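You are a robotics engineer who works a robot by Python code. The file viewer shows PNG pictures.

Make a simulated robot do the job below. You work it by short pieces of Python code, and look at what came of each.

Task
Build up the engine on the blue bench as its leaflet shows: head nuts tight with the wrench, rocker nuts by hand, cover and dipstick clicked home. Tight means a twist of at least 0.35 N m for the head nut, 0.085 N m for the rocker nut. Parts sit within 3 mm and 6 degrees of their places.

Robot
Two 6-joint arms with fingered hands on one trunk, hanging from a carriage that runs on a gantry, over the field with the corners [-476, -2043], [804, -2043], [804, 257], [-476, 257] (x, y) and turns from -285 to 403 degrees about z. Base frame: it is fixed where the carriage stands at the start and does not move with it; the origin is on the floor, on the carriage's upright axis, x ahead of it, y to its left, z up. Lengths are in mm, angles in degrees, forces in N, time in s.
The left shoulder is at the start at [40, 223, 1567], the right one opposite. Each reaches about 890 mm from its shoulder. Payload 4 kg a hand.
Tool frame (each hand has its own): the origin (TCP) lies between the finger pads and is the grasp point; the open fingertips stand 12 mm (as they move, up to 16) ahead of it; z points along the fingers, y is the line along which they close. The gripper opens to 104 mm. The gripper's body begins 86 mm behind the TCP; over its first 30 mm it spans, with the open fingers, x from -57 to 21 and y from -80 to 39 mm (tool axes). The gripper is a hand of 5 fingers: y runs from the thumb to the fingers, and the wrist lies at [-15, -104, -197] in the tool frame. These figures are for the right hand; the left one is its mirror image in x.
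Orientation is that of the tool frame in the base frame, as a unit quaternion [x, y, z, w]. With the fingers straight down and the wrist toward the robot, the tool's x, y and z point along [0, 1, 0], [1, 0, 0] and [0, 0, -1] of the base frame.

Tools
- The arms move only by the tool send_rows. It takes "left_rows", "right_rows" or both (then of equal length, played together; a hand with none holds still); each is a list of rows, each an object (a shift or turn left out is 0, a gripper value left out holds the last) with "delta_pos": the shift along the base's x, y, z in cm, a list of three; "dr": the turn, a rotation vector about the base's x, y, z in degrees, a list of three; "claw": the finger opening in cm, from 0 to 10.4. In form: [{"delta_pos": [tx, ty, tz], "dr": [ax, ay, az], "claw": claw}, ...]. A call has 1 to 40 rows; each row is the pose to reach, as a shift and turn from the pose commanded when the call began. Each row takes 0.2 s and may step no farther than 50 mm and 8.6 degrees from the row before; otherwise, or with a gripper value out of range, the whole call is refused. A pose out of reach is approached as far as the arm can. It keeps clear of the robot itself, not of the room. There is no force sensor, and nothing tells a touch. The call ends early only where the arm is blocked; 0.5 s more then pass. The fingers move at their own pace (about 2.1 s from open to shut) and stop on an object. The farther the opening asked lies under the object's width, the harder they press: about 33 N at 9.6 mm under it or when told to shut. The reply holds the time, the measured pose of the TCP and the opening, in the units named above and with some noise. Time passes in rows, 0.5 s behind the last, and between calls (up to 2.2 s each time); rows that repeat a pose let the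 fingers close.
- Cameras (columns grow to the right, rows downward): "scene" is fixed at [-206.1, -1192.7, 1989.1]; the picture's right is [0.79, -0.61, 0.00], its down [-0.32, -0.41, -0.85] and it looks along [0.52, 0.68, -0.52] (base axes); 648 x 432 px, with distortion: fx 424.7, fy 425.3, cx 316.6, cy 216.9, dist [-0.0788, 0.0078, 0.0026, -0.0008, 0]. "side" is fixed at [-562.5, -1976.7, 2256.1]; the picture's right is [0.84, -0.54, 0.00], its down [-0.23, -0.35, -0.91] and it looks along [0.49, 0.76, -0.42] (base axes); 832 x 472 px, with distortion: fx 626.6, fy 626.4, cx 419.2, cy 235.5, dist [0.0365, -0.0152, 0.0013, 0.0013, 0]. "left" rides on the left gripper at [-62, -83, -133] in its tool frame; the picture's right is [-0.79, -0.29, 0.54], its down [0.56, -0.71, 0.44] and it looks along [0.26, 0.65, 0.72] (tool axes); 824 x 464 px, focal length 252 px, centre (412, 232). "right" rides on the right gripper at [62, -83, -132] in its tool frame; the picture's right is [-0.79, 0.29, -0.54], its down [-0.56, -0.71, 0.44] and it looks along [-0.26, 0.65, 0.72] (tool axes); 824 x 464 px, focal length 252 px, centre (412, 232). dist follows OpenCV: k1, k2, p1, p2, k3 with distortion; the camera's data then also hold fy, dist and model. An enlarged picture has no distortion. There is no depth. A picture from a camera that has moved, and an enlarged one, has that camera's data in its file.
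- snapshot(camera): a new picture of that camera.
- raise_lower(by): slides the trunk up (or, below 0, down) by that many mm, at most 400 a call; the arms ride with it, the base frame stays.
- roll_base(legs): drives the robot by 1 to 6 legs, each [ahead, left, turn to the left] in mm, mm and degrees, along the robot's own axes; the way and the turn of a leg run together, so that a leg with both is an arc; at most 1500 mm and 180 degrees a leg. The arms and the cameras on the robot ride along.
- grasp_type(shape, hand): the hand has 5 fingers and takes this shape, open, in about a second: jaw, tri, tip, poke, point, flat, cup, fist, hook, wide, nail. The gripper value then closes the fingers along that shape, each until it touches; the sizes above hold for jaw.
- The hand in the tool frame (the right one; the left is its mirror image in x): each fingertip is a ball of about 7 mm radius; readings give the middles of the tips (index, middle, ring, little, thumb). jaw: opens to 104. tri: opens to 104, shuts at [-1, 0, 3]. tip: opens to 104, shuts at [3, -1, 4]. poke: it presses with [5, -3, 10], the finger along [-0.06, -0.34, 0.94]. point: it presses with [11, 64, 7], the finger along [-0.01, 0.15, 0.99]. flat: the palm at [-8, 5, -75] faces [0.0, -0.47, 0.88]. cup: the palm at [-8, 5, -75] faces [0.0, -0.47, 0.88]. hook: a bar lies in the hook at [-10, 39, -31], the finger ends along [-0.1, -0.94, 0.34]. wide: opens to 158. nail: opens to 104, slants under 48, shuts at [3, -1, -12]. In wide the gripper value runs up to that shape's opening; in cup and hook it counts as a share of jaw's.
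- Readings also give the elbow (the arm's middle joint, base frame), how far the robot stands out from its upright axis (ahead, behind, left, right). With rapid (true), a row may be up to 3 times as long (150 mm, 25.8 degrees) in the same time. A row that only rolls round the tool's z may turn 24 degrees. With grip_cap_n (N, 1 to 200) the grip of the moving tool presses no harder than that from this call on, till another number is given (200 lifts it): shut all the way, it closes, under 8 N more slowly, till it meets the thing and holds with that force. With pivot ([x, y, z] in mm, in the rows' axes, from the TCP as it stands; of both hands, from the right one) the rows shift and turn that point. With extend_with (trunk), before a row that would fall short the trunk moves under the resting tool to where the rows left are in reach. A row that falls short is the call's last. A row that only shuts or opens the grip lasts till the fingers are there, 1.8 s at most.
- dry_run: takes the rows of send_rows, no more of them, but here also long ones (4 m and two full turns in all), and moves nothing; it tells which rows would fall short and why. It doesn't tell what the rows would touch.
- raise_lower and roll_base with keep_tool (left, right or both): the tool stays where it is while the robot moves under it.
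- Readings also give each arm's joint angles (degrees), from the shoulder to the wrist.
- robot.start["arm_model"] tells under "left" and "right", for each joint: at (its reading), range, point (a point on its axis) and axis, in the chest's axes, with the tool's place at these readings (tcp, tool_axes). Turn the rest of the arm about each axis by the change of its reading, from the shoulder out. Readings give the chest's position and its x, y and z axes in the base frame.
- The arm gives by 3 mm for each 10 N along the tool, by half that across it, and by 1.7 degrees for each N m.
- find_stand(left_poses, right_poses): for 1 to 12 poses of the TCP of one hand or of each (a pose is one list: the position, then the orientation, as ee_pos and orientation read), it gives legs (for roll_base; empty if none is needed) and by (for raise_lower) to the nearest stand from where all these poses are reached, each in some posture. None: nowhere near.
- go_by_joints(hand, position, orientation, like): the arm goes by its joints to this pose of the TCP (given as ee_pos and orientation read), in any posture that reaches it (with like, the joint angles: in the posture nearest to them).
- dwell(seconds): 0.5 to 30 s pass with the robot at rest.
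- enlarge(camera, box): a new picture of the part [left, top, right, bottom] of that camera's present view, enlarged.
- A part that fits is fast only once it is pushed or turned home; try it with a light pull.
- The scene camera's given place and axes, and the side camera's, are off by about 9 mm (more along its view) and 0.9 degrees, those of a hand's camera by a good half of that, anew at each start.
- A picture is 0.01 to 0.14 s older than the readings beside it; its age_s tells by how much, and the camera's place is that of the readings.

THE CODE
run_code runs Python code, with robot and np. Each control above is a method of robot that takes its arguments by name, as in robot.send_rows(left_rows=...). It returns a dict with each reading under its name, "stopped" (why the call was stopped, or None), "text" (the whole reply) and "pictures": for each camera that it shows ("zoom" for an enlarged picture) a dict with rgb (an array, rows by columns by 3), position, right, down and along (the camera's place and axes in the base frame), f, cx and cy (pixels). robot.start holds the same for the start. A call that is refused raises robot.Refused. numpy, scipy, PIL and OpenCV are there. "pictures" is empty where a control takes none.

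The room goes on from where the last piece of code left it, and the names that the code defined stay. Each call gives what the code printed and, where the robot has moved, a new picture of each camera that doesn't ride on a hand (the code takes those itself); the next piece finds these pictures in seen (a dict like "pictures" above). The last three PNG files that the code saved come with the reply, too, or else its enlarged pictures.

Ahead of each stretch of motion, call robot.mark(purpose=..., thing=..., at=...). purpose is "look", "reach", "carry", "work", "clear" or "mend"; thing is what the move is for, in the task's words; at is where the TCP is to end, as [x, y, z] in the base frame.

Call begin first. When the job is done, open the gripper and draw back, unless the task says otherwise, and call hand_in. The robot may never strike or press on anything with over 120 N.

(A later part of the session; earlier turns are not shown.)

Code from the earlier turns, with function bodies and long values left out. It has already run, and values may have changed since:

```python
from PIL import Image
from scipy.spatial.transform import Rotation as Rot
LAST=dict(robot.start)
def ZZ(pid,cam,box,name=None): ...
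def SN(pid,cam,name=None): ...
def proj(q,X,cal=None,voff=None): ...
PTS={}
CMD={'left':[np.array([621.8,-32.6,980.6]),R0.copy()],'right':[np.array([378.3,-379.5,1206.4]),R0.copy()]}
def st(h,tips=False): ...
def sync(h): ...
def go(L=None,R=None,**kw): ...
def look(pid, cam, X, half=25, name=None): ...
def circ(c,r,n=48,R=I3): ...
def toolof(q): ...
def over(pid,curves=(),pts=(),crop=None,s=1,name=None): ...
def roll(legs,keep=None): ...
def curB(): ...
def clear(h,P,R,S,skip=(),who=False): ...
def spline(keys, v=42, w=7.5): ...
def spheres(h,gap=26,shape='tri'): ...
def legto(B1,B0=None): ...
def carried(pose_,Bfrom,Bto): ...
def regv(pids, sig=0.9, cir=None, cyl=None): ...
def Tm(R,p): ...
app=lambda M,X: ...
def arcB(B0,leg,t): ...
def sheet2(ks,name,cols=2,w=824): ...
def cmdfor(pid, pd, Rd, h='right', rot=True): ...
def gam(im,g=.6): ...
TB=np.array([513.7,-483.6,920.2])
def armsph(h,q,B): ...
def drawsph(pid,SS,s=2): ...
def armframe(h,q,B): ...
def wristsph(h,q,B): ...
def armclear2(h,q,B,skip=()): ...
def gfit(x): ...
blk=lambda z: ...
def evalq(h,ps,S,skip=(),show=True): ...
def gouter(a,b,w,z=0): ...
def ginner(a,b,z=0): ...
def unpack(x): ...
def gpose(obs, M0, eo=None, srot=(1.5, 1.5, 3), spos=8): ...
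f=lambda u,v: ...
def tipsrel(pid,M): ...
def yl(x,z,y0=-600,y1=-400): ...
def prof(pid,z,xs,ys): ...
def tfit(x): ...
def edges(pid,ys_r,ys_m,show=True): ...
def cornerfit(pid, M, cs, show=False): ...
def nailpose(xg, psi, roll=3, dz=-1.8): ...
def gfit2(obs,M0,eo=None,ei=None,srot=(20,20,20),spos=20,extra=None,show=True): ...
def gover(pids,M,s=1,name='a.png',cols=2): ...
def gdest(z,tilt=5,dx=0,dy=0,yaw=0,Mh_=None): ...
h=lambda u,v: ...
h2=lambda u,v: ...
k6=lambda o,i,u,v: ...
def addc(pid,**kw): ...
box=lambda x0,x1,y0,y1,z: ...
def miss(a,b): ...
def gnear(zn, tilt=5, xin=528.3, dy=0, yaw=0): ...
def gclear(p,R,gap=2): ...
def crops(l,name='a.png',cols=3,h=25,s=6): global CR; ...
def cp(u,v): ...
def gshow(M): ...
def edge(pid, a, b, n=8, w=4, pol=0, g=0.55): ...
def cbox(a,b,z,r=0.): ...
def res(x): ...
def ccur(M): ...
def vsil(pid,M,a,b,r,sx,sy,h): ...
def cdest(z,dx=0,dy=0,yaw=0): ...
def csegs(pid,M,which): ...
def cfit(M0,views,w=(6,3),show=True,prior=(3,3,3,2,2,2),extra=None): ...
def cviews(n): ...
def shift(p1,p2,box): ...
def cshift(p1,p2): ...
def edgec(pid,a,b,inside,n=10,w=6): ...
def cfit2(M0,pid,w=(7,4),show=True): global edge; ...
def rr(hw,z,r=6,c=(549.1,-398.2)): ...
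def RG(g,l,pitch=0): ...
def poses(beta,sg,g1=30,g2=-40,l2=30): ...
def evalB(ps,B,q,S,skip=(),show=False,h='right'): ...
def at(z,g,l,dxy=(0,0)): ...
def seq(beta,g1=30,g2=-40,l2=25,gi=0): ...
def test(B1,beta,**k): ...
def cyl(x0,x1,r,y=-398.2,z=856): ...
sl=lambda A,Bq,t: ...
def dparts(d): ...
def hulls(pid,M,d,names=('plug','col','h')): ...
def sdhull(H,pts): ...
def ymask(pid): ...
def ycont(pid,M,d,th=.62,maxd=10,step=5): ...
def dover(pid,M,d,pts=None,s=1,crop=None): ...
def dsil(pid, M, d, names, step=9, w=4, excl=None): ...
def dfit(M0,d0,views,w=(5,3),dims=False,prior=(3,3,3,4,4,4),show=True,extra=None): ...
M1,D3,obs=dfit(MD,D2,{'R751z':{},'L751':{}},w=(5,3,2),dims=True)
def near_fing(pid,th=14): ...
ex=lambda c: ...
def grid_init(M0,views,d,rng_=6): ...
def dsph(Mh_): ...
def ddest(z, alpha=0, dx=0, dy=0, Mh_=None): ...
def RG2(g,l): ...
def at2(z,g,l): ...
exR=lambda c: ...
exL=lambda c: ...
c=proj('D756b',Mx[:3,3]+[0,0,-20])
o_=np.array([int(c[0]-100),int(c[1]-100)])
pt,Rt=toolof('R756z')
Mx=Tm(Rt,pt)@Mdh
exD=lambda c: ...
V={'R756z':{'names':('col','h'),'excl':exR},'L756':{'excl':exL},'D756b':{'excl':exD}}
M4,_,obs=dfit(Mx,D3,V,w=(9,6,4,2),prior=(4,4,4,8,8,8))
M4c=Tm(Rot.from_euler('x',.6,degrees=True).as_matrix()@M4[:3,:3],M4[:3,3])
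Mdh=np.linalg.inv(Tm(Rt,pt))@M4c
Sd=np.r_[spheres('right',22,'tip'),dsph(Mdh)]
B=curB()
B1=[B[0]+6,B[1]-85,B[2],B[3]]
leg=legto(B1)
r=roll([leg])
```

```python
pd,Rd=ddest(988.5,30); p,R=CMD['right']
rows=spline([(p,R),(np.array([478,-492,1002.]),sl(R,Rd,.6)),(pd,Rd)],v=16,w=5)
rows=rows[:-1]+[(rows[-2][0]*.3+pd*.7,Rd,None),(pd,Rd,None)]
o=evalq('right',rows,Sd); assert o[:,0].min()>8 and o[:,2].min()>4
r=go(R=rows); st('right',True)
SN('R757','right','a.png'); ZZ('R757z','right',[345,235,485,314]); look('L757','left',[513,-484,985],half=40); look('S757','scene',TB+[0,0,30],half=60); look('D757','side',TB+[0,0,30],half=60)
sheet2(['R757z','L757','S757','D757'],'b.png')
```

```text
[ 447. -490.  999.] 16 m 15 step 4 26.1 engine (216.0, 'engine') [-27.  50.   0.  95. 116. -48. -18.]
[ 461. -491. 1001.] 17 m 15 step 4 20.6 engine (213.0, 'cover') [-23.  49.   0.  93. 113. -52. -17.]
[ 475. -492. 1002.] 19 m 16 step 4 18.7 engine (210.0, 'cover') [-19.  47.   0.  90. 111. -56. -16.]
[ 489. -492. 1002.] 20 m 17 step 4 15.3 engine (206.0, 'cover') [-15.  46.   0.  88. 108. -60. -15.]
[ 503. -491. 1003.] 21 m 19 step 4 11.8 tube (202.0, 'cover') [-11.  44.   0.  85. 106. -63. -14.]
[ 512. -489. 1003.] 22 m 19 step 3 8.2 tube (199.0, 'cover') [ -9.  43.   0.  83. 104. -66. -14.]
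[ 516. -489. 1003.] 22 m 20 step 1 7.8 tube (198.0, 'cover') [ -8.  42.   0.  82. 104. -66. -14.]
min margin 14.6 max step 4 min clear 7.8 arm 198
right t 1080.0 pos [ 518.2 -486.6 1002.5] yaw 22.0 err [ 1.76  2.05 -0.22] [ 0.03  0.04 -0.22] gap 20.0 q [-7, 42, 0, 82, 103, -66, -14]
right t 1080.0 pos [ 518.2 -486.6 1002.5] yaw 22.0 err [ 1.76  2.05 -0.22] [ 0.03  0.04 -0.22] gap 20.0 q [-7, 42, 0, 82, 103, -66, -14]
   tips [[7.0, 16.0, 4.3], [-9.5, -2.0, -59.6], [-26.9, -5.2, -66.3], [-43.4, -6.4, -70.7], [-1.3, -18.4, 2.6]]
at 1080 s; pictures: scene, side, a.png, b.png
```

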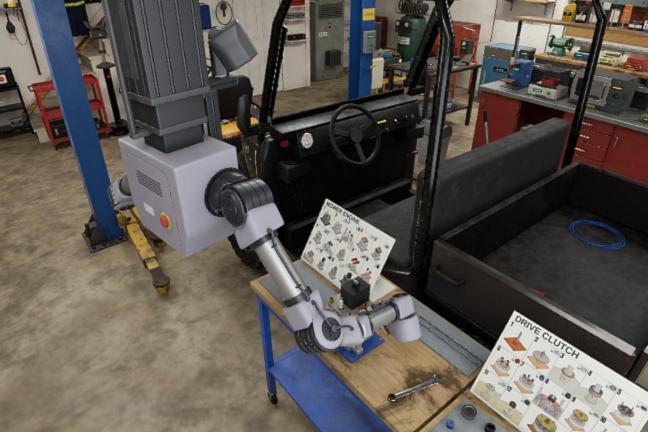

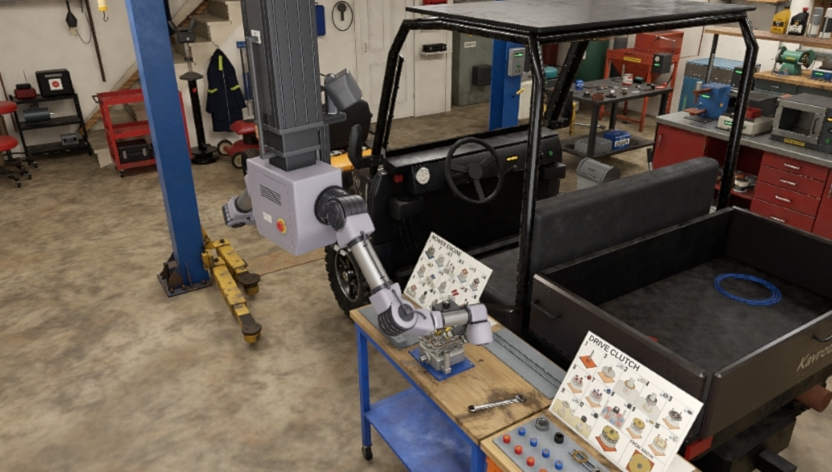

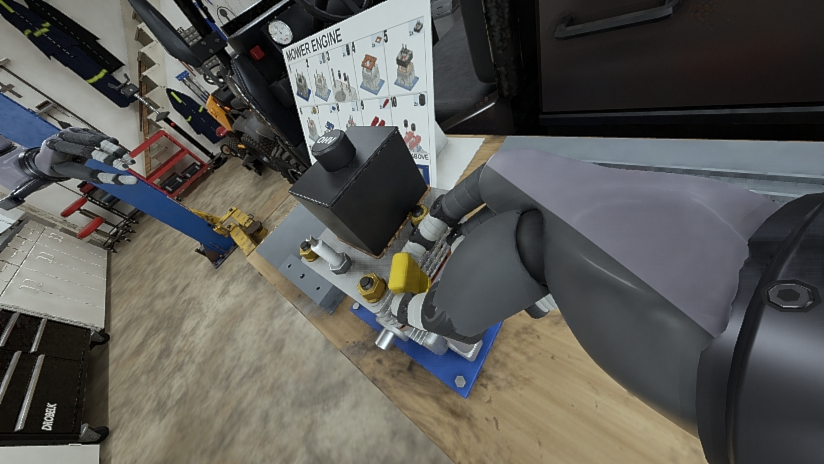

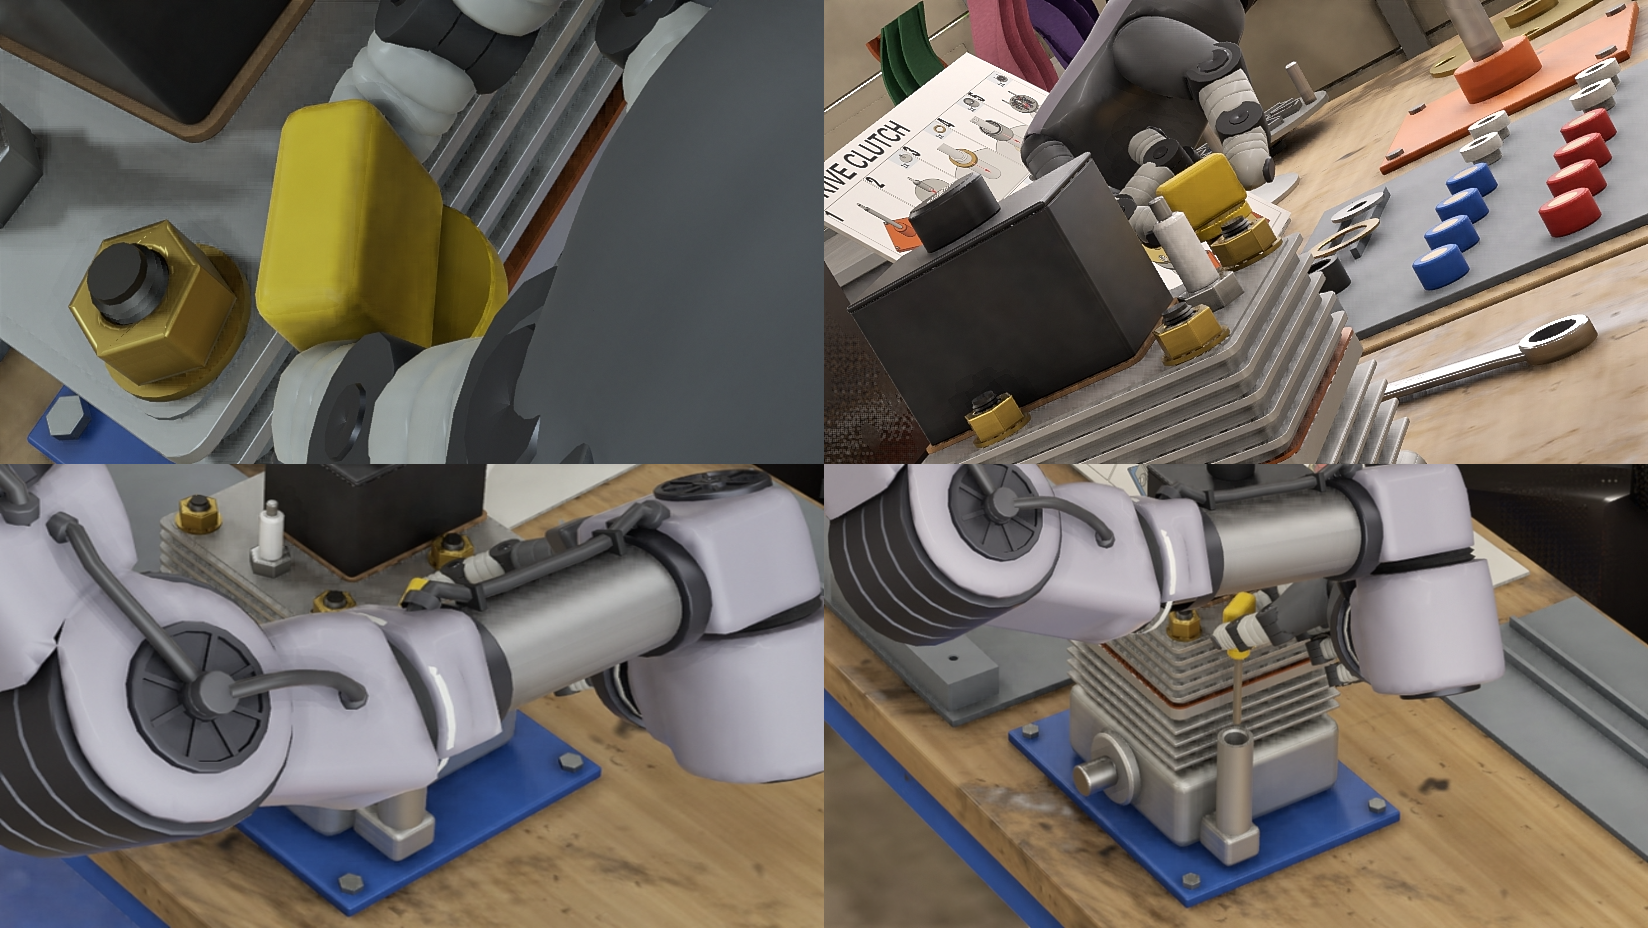

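```python
ZZ('R757a','right',[290,205,430,284]); ZZ('R757b','right',[390,320,530,399]); look('D757b','side',TB+[0,0,35],half=20)
l=[('R757z','sD'),('R757z','bFL'),('R757a','Fplug'),('R757b','bFR'),('L757','sA'),('L757','sD'),('L757','Fplug'),('L757','sB'),('D757b','tube')]
crops([(p_,proj(p_,PTS[k])) for p_,k in l],cols=3,h=38,s=4)
im=np.array(Image.open('a.png')); Image.fromarray(gam(im,.7)).save('a.png')
```

```text
R757z [ 77 234]
R757z [ 27 375]
R757a [ 69 164]
R757b [372 320]
L757 [312 272]
L757 [370 185]
L757 [296 162]
L757 [121 359]
D757b [377 246]
at 1080 s; pictures: a.png
```

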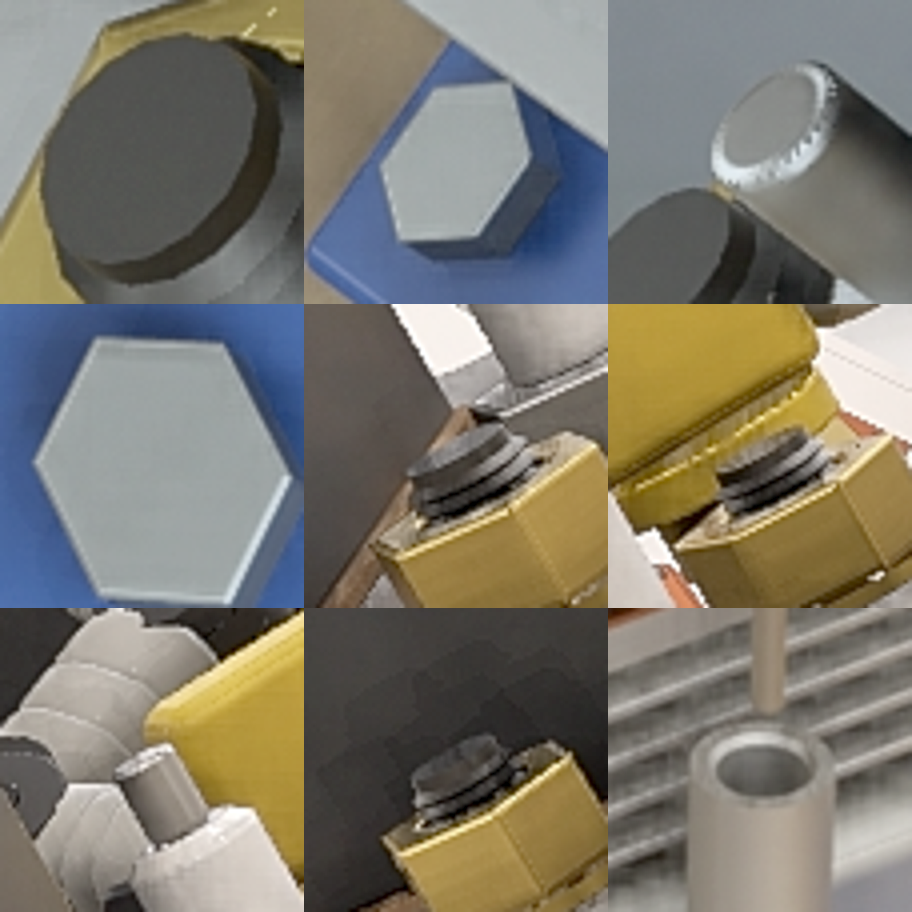

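```python
addc('R757z',sD=cp(150,149),bFL=cp(455,162)); addc('R757b',bFR=cp(163,468)); regv(['R757z','R757b'],sig=1.5)
addc('L757',sA=cp(455,447),sD=cp(761,447),Fplug=cp(143,761),sB=cp(452,758)); regv(['L757'],sig=1.5)
print('tube seen',cp(761,763),'proj',proj('D757b',TB),'rod tip',cp(767,710))
pt,Rt=toolof('R757z'); Mx=Tm(Rt,pt)@Mdh
def drep(M):
    ax=M[:3,2]; print('collar',M[:3,3],'off',M[:2,3]-TB[:2],'tip',app(M,np.array([0,0,-59.6])),'tip off',app(M,np.array([0,0,-59.6]))[:2]-TB[:2],'tilt',np.degrees(ax[:2]),'alpha %.1f'%np.degrees(np.arctan2(M[1,1],M[0,1])))
drep(Mx)
c=proj('D757b',Mx[:3,3]); print(c,proj('D757b',app(Mx,np.array([0,0,-59.6]))))
exD=lambda u:u[1]<c[1]+12
exL=lambda u:u[1]>200 or (u[0]<345 and u[1]>193)
V={'R757z':{'names':('col','h'),'excl':exR},'L757':{'names':('h',),'excl':exL},'D757b':{'names':('rod','plug'),'excl':exD}}
M5,_,obs=dfit(Mx,D3,V,w=(6,4,2),prior=(2,2,2,2,2,2)); drep(M5)
Image.fromarray(np.vstack([dover('L757',M5,D3,obs['L757'],s=3,crop=(250,130,530,260)),dover('R757z',M5,D3,obs['R757z'],s=2,crop=(130,90,550,370))])).save('a.png')
Image.fromarray(dover('D757b',M5,D3,obs['D757b'],s=4,crop=(320,100,520,320))).save('b.png')
```

```text
R757z off [-0.22  0.49 -0.93] [ 0.04 -0.04 -0.04] res [ 0.   0.3  0.1 -0.6 -0.1 -0.1]
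L757 off [-0.09 -0.2  -0.53] [ 0.03 -0.01  0.  ] res [-0.2  0.5 -0.7  1.1  1.1 -0.9  0.1 -0.5]
tube seen [415.25 284.75] proj [414.76 284.9 ] rod tip [416.75 271.5 ]
collar [ 516.01 -481.54  988.04] off [2.31 2.06] tip [ 516.06 -481.38  928.44] tip off [2.36 2.22] tilt [-0.05 -0.15] alpha 29.8
[418.23 187.93] [416.14 270.51]
d [-0.2  -1.12  0.9  -2.05  1.08  1.55] sd [0.1  0.17 0.17 0.38 0.28 0.33] n {'R757z': 55, 'L757': 16, 'D757b': 14} med 0.47 dims [49.77  9.87  6.56  4.76 11.98 22.83 25.76 11.19  2.07  2.31]
collar [ 515.81 -482.66  988.94] off [2.11 0.94] tip [ 514.76 -484.65  929.38] tip off [ 1.06 -1.05] tilt [1.01 1.91] alpha 31.4
at 1080 s; pictures: a.png, b.png
```

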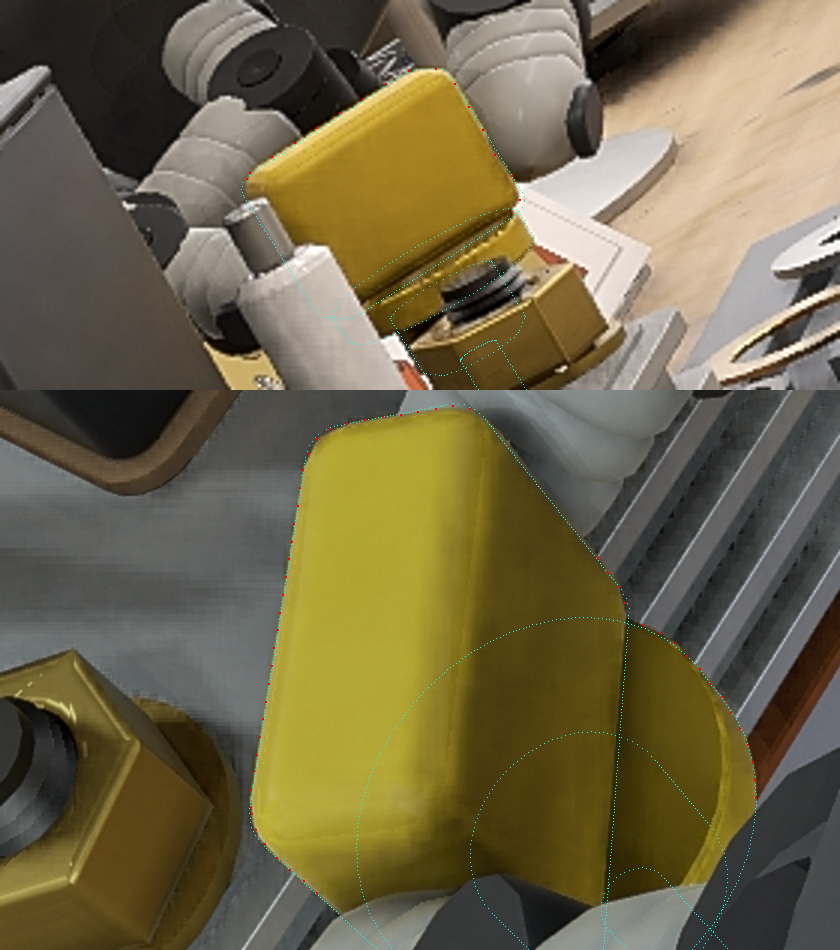

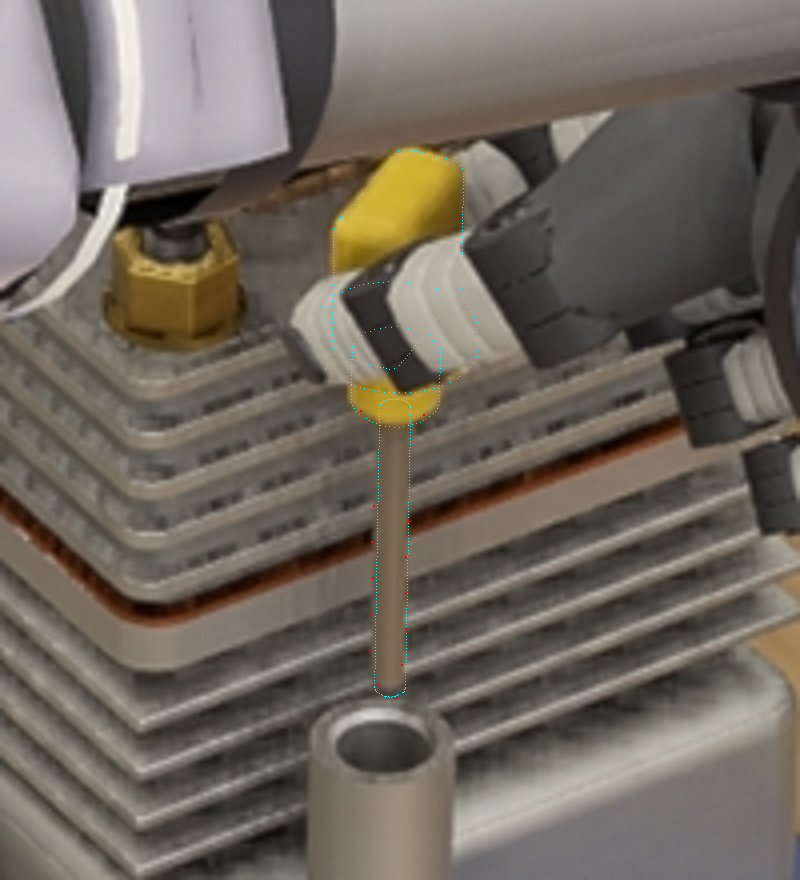

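```python
Mmix=Tm(sl(Mx[:3,:3],M5[:3,:3],.6),Mx[:3,3]*.3+M5[:3,3]*.7); Mdh=np.linalg.inv(Tm(Rt,pt))@Mmix; Sd=np.r_[spheres('right',22,'tip'),dsph(Mdh)]
for a in (30,33,36,40): print(a,clear('right',*ddest(935,a),Sd,skip=('tube',),who=True))
p,R=CMD['right']; rows=[]
for z,a in ((985,31),(978,31),(969,31),(959,31),(949,31.5),(941,32.5),(935,33)):
    pc,Rc=cmdfor('R757z',*ddest(z,a)); rows.append((pc,Rc,None))
print([(r_[0]-p).round(1) for r_ in rows])
r=go(R=rows)
def dviews(n):
    SN('R%d'%n,'right'); ZZ('R%dz'%n,'right',[345,235,485,314]); ZZ('R%dw'%n,'right',[300,215,560,361]); look('D%d'%n,'side',TB+[0,0,15],half=20); look('S%d'%n,'scene',TB+[0,0,15],half=20)
    sheet2(['R%d'%n,'R%dz'%n,'D%d'%n,'S%d'%n],'b.png')
dviews(758)
```

```text
30 (np.float64(6.6), 'engine')
33 (np.float64(5.7), 'engine')
36 (np.float64(4.8), 'engine')
40 (np.float64(3.6), 'engine')
[array([-2.3, -1.5, -3.7]), array([ -2.3,  -1.5, -10.7]), array([ -2.3,  -1.5, -19.7]), array([ -2.3,  -1.5, -29.7]), array([ -2.3,  -1.5, -39.7]), array([ -2.2,  -1.4, -47.7]), array([ -2.1,  -1.4, -53.7])]
right t 1081.8 pos [ 516.8 -488.   949.2] yaw 24.1 err [2.5  2.07 0.2 ] [-0.05  0.12 -0.48] gap 20.0 q [1, 35, 0, 65, 100, -73, -26]
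at 1082 s; pictures: scene, side, b.png
```

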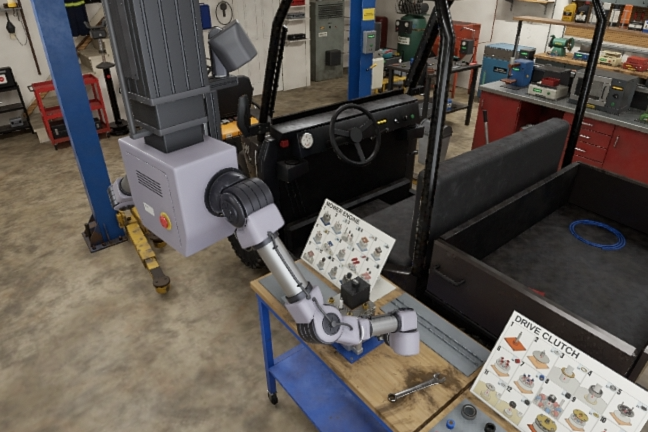

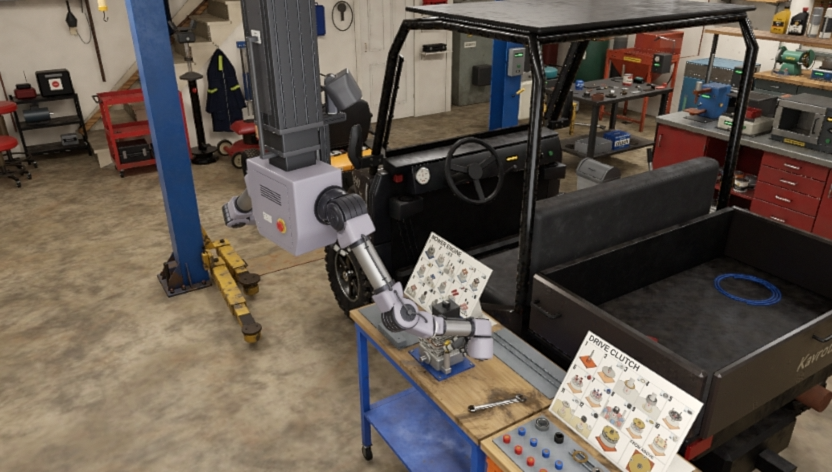

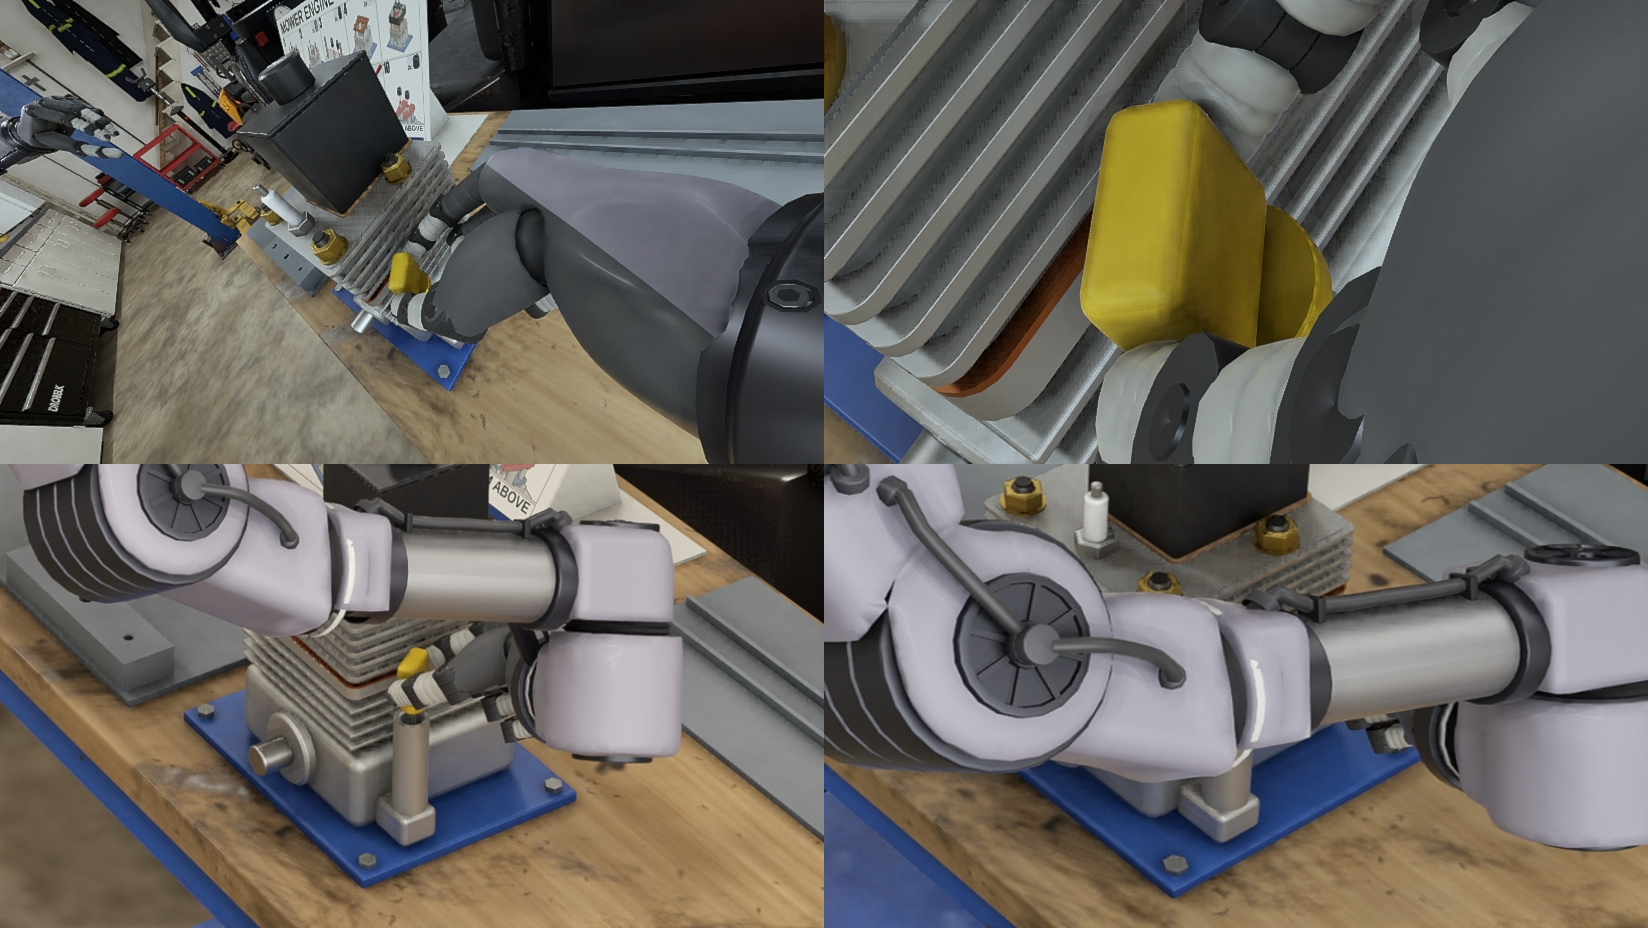

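```python
ZZ('R758a','right',[280,150,420,229]); ZZ('R758c','right',[270,205,410,284]); ZZ('R758b','right',[380,320,520,399])
l=[('R758c','sD'),('R758a','sC'),('R758b','bFR')]
crops([(p_,proj(p_,PTS[k])) for p_,k in l],cols=3,h=50,s=3)
im=np.array(Image.open('a.png')); Image.fromarray(gam(im,.7)).save('a.png')
pt,Rt=toolof('R758z'); Mx=Tm(Rt,pt)@Mdh; drep(Mx)
Image.fromarray(np.hstack([dover('D758',Mx,D3,s=6,crop=(370,170,470,290)),np.array(over('D758',[circ(TB,7),circ(TB,11)],s=6,crop=(370,170,470,290)))])).save('b.png')
```

```text
R758c [226 144]
R758a [582  -1]
R758b [320 254]
collar [ 515.08 -484.4   935.44] off [ 1.38 -0.8 ] tip [ 514.87 -484.53  875.84] tip off [ 1.17 -0.93] tilt [0.2  0.12] alpha 32.9
at 1082 s; pictures: a.png, b.png
```

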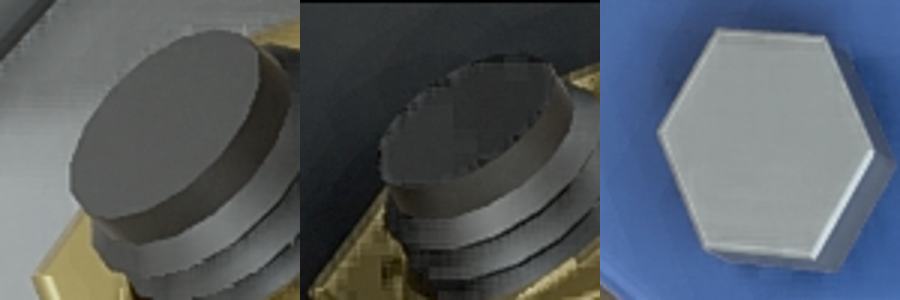

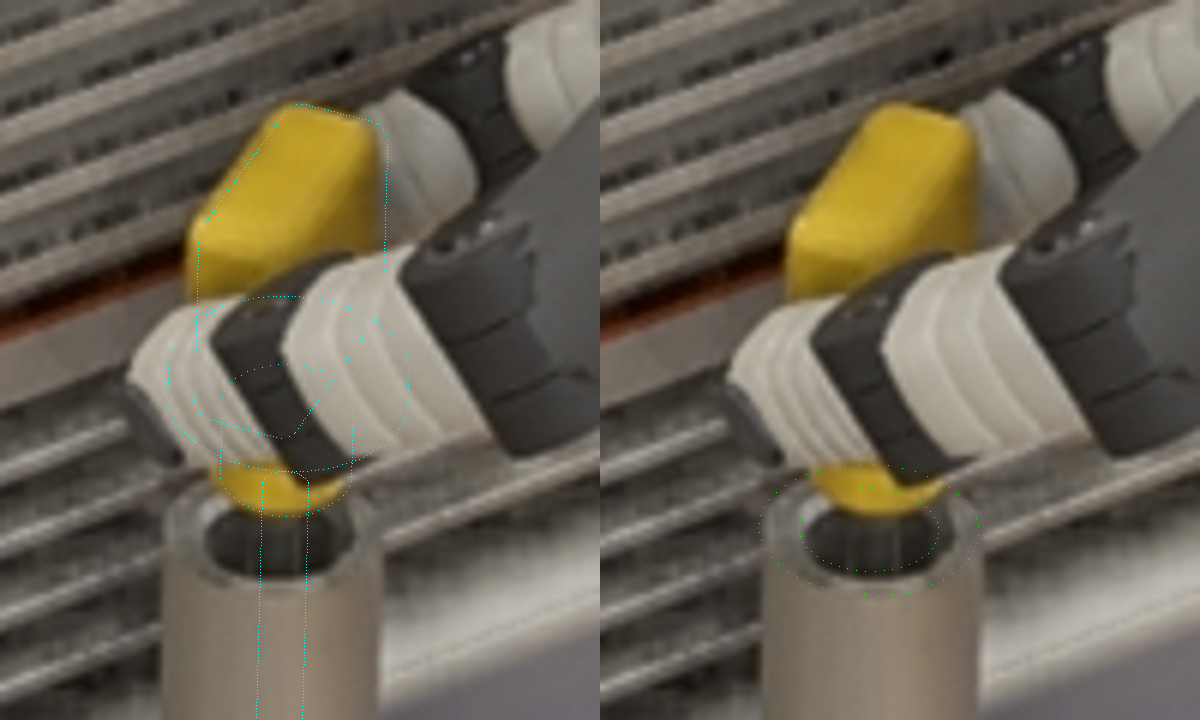

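```python
addc('R758c',sD=cp(165,125)); addc('R758a',sC=cp(468,121)); addc('R758b',bFR=cp(765,142)); regv(['R758c','R758a','R758b'],sig=1.5)
pt,Rt=toolof('R758z'); Mx=Tm(Rt,pt)@Mdh; drep(Mx)
exD=lambda u:215<u[1]<249 or (u[0]>425 and u[1]>205)
V={'R758z':{'names':('col','h'),'excl':exR},'D758':{'names':('h','plug'),'excl':exD}}
M6,_,obs=dfit(Mx,D3,V,w=(5,3,2),prior=(2,2,2,1,1,1)); drep(M6)
Image.fromarray(np.hstack([dover('D758',M6,D3,obs['D758'],s=6,crop=(370,170,470,290)),dover('R758z',M6,D3,obs['R758z'],s=2,crop=(220,60,560,420))])).save('b.png')
```

```text
R758c off [-0.91  0.63 -0.73] [-0.   -0.03  0.02] res [-0.1  0.1  0.   0.1  0.1 -0.2]
collar [ 514.21 -483.76  934.73] off [ 0.51 -0.16] tip [ 514.04 -483.89  875.13] tip off [ 0.34 -0.29] tilt [0.17 0.12] alpha 32.9
d [ 0.33  0.45 -0.82 -1.13 -0.14  0.31] sd [0.18 0.41 0.52 0.46 0.31 0.35] n {'R758z': 53, 'D758': 8} med 0.38 dims [49.77  9.87  6.56  4.76 11.98 22.83 25.76 11.19  2.07  2.31]
collar [ 514.54 -483.32  933.9 ] off [0.84 0.28] tip [ 514.51 -484.62  874.32] tip off [ 0.81 -1.02] tilt [0.02 1.25] alpha 33.2
at 1082 s; pictures: b.png
```

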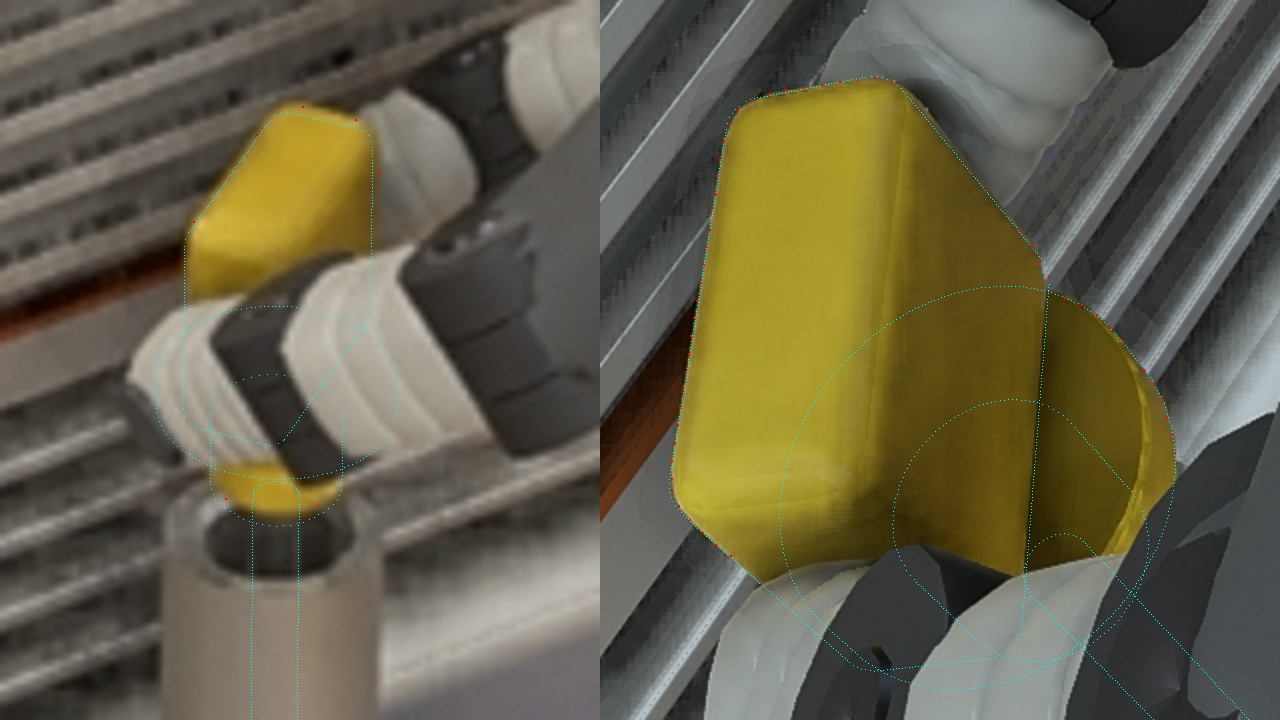

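```python
p,R=CMD['right']; Mdh=np.linalg.inv(Tm(Rt,pt))@Tm(sl(Mx[:3,:3],M6[:3,:3],.5),(Mx[:3,3]+M6[:3,3])/2); rows=[]
for z,a in ((932.5,34),(930,35.5),(927.5,37.5),(925.5,39.5),(924.5,41)):
    pc,Rc=cmdfor('R758z',*ddest(z,a)); rows.append((pc,Rc,None))
print([(r_[0]-p).round(1) for r_ in rows]); o=evalq('right',rows,Sd,skip=('tube',))
r=go(R=rows); st('right',True); dviews(759)
pt,Rt=toolof('R759z'); Mx=Tm(Rt,pt)@Mdh; drep(Mx)
Image.fromarray(np.hstack([dover('D759',Mx,D3,s=6,crop=(370,170,470,290)),np.array(over('D759',[circ(TB,11)],s=6,crop=(370,170,470,290)))])).save('a.png')
```

```text
[array([-0.6, -0.2, -1.9]), array([-0.5, -0.1, -4.4]), array([-0.3, -0. , -6.9]), array([-0.2,  0.1, -8.9]), array([-0.1,  0.2, -9.9])]
[ 514. -490.  947.] 26 m 25 step 3 7.6 engine (172.0, 'bench') [  2.  35.   0.  62. 100. -75. -29.]
[ 514. -490.  945.] 27 m 25 step 2 7.1 engine (169.0, 'bench') [  4.  34.   0.  60.  99. -77. -30.]
[ 514. -490.  942.] 29 m 26 step 3 6.5 engine (167.0, 'bench') [  6.  33.   0.  57.  97. -80. -32.]
[ 514. -490.  940.] 31 m 26 step 3 6.0 engine (164.0, 'bench') [  8.  33.   0.  54.  95. -82. -34.]
[ 514. -490.  939.] 33 m 27 step 2 5.6 engine (163.0, 'bench') [ 10.  32.   0.  52.  94. -84. -35.]
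min margin 24.8 max step 3 min clear 5.6 arm 163
right t 1083.2 pos [ 515.8 -488.3  940.5] yaw 32.5 err [1.56 1.57 1.37] [ 0.33  0.13 -0.17] gap 20.2 q [10, 32, 0, 52, 94, -84, -35]
right t 1083.2 pos [ 515.8 -488.3  940.5] yaw 32.5 err [1.56 1.57 1.37] [ 0.33  0.13 -0.17] gap 20.2 q [10, 32, 0, 52, 94, -84, -35]
   tips [[7.0, 16.0, 4.3], [-9.5, -2.0, -59.6], [-26.9, -5.2, -66.3], [-43.4, -6.4, -70.7], [-0.4, -18.4, 3.3]]
collar [ 513.53 -485.52  926.4 ] off [-0.17 -1.92] tip [ 513.59 -485.25  866.8 ] tip off [-0.11 -1.65] tilt [-0.06 -0.26] alpha 41.0
at 1083 s; pictures: scene, side, b.png, a.png
```

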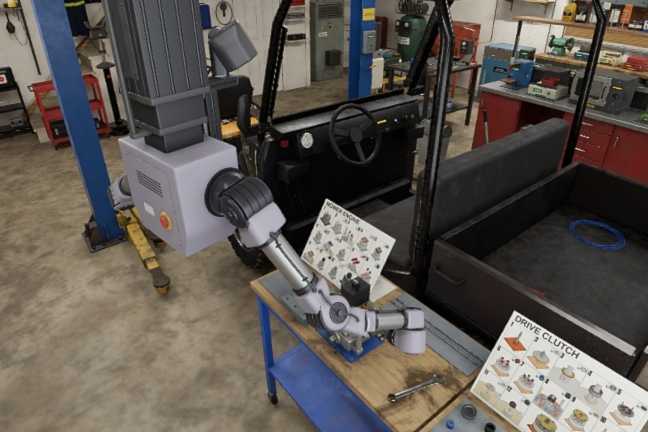

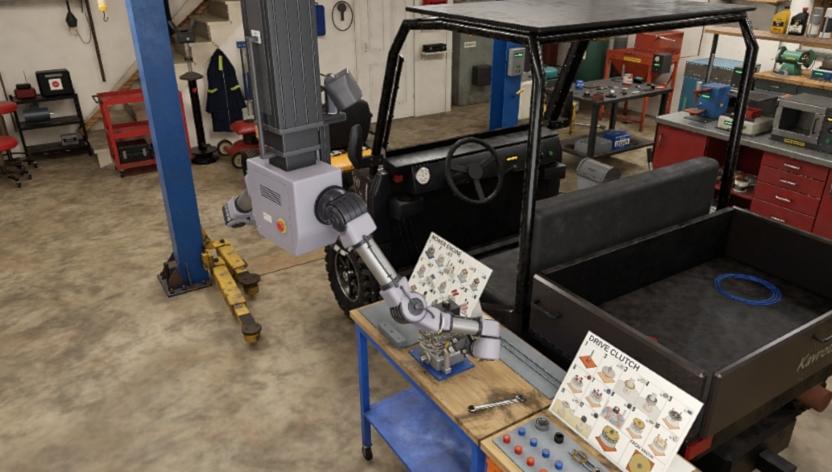

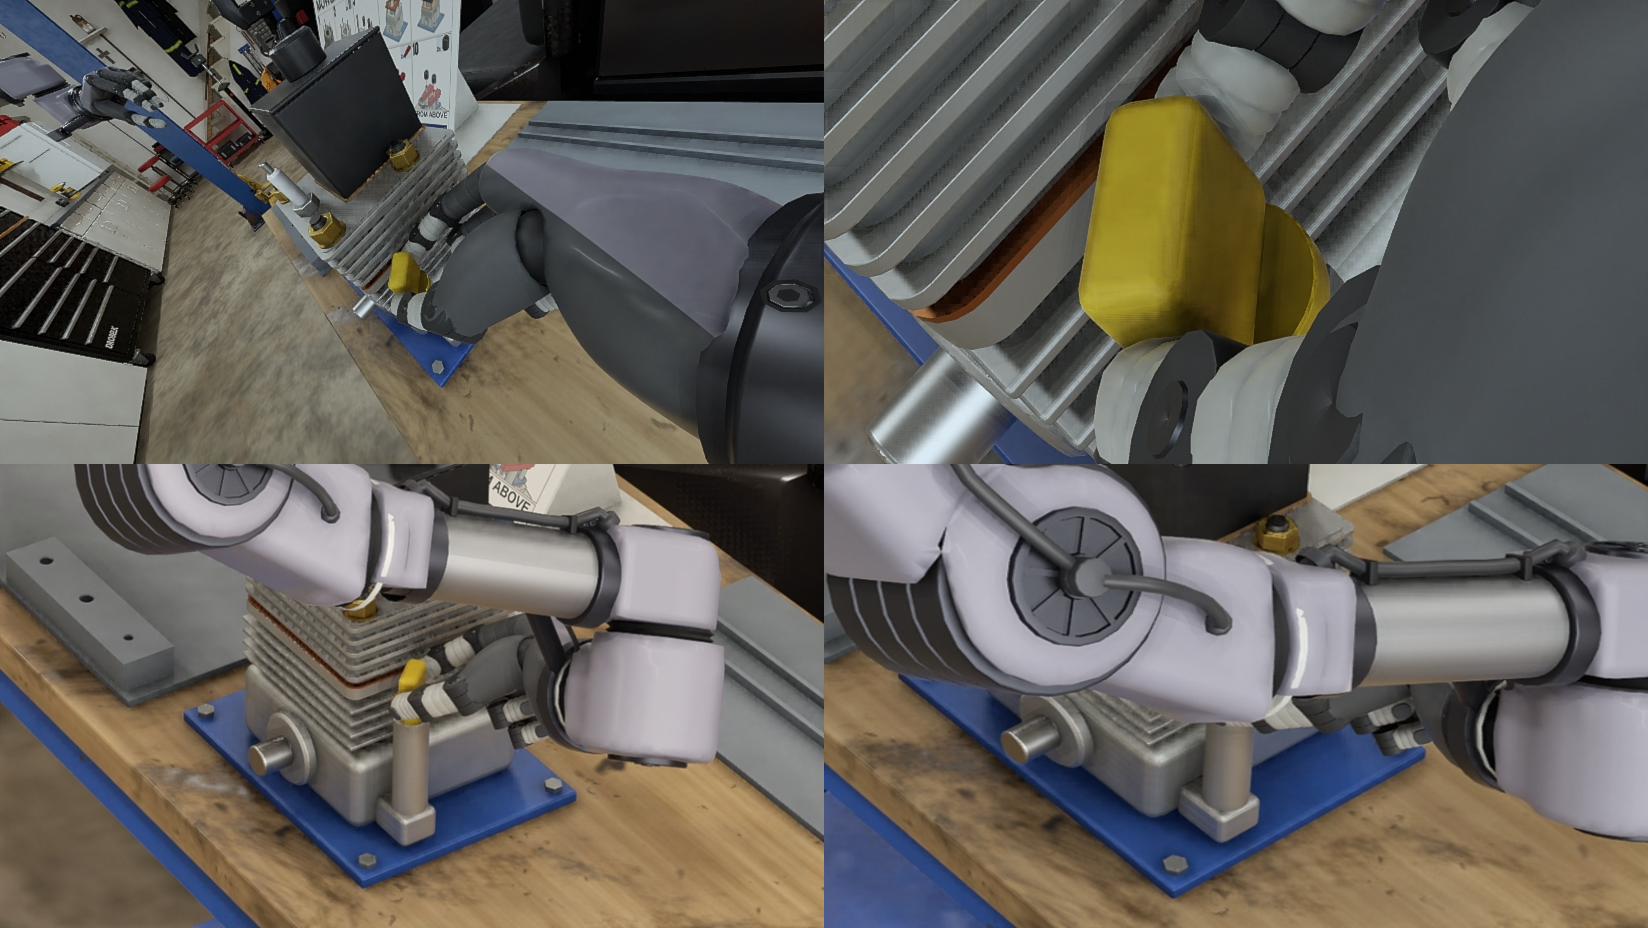

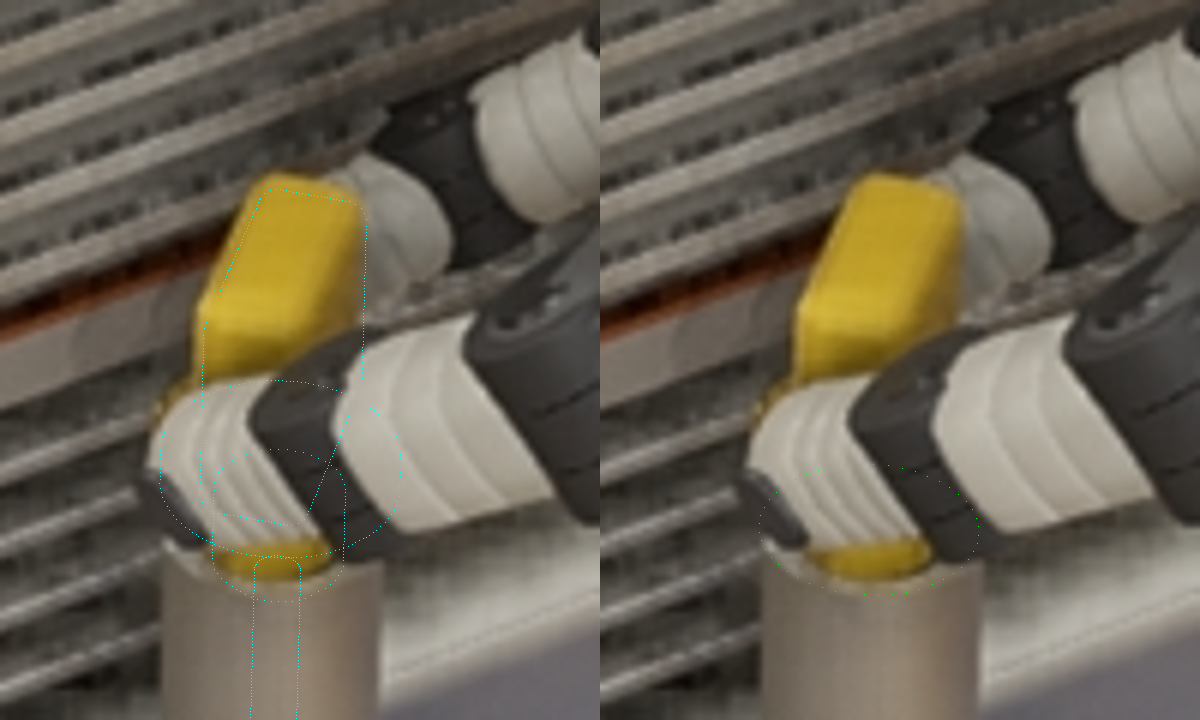

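```python
rows=[]
for z,a in ((923.8,43),(923,45)):
    pc,Rc=cmdfor('R758z',*ddest(z,a)); rows.append((pc-CMD['right'][0]+p,Rc,None))
# cmdfor is relative to the command at picture R758z
p758,R758=p,R; rows=[]
for z,a in ((923.8,43),(923,45)):
    pd,Rd=ddest(z,a); pt_,Rt_=toolof('R758z'); rows.append((p758+pd-pt_+[0,.5,0],Rd@Rt_.T@R758,None))
print([(r_[0]-CMD['right'][0]).round(1) for r_ in rows],clear('right',*ddest(924,45),np.r_[spheres('right',31,'tip')],skip=('tube',),who=True))
rows.append((rows[-1][0],rows[-1][1],30))
r=go(R=rows); st('right',True); dviews(760)
Image.fromarray(np.hstack([np.array(over(k,[circ(TB,11)],s=6,crop=(370,170,470,290))) for k in ('D759','D760')])).save('a.png')
```

```text
[array([ 0.2,  0.6, -0.7]), array([ 0.3,  0.7, -1.5])] (np.float64(0.0), 'engine')
right t 1085.1 pos [ 517.  -488.9  939.5] yaw 36.4 err [2.46 0.23 1.87] [ 0.26  0.08 -0.23] gap 30.6 q [15, 31, 0, 47, 91, -88, -39]
right t 1085.1 pos [ 517.  -488.9  939.5] yaw 36.4 err [2.46 0.23 1.87] [ 0.26  0.08 -0.23] gap 30.6 q [15, 31, 0, 47, 91, -88, -39]
   tips [[7.4, 21.9, 4.1], [-9.7, -1.6, -49.9], [-26.2, -6.3, -57.7], [-41.7, -8.6, -63.9], [-0.5, -23.3, 3.1]]
at 1085 s; pictures: scene, side, b.png, a.png
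```

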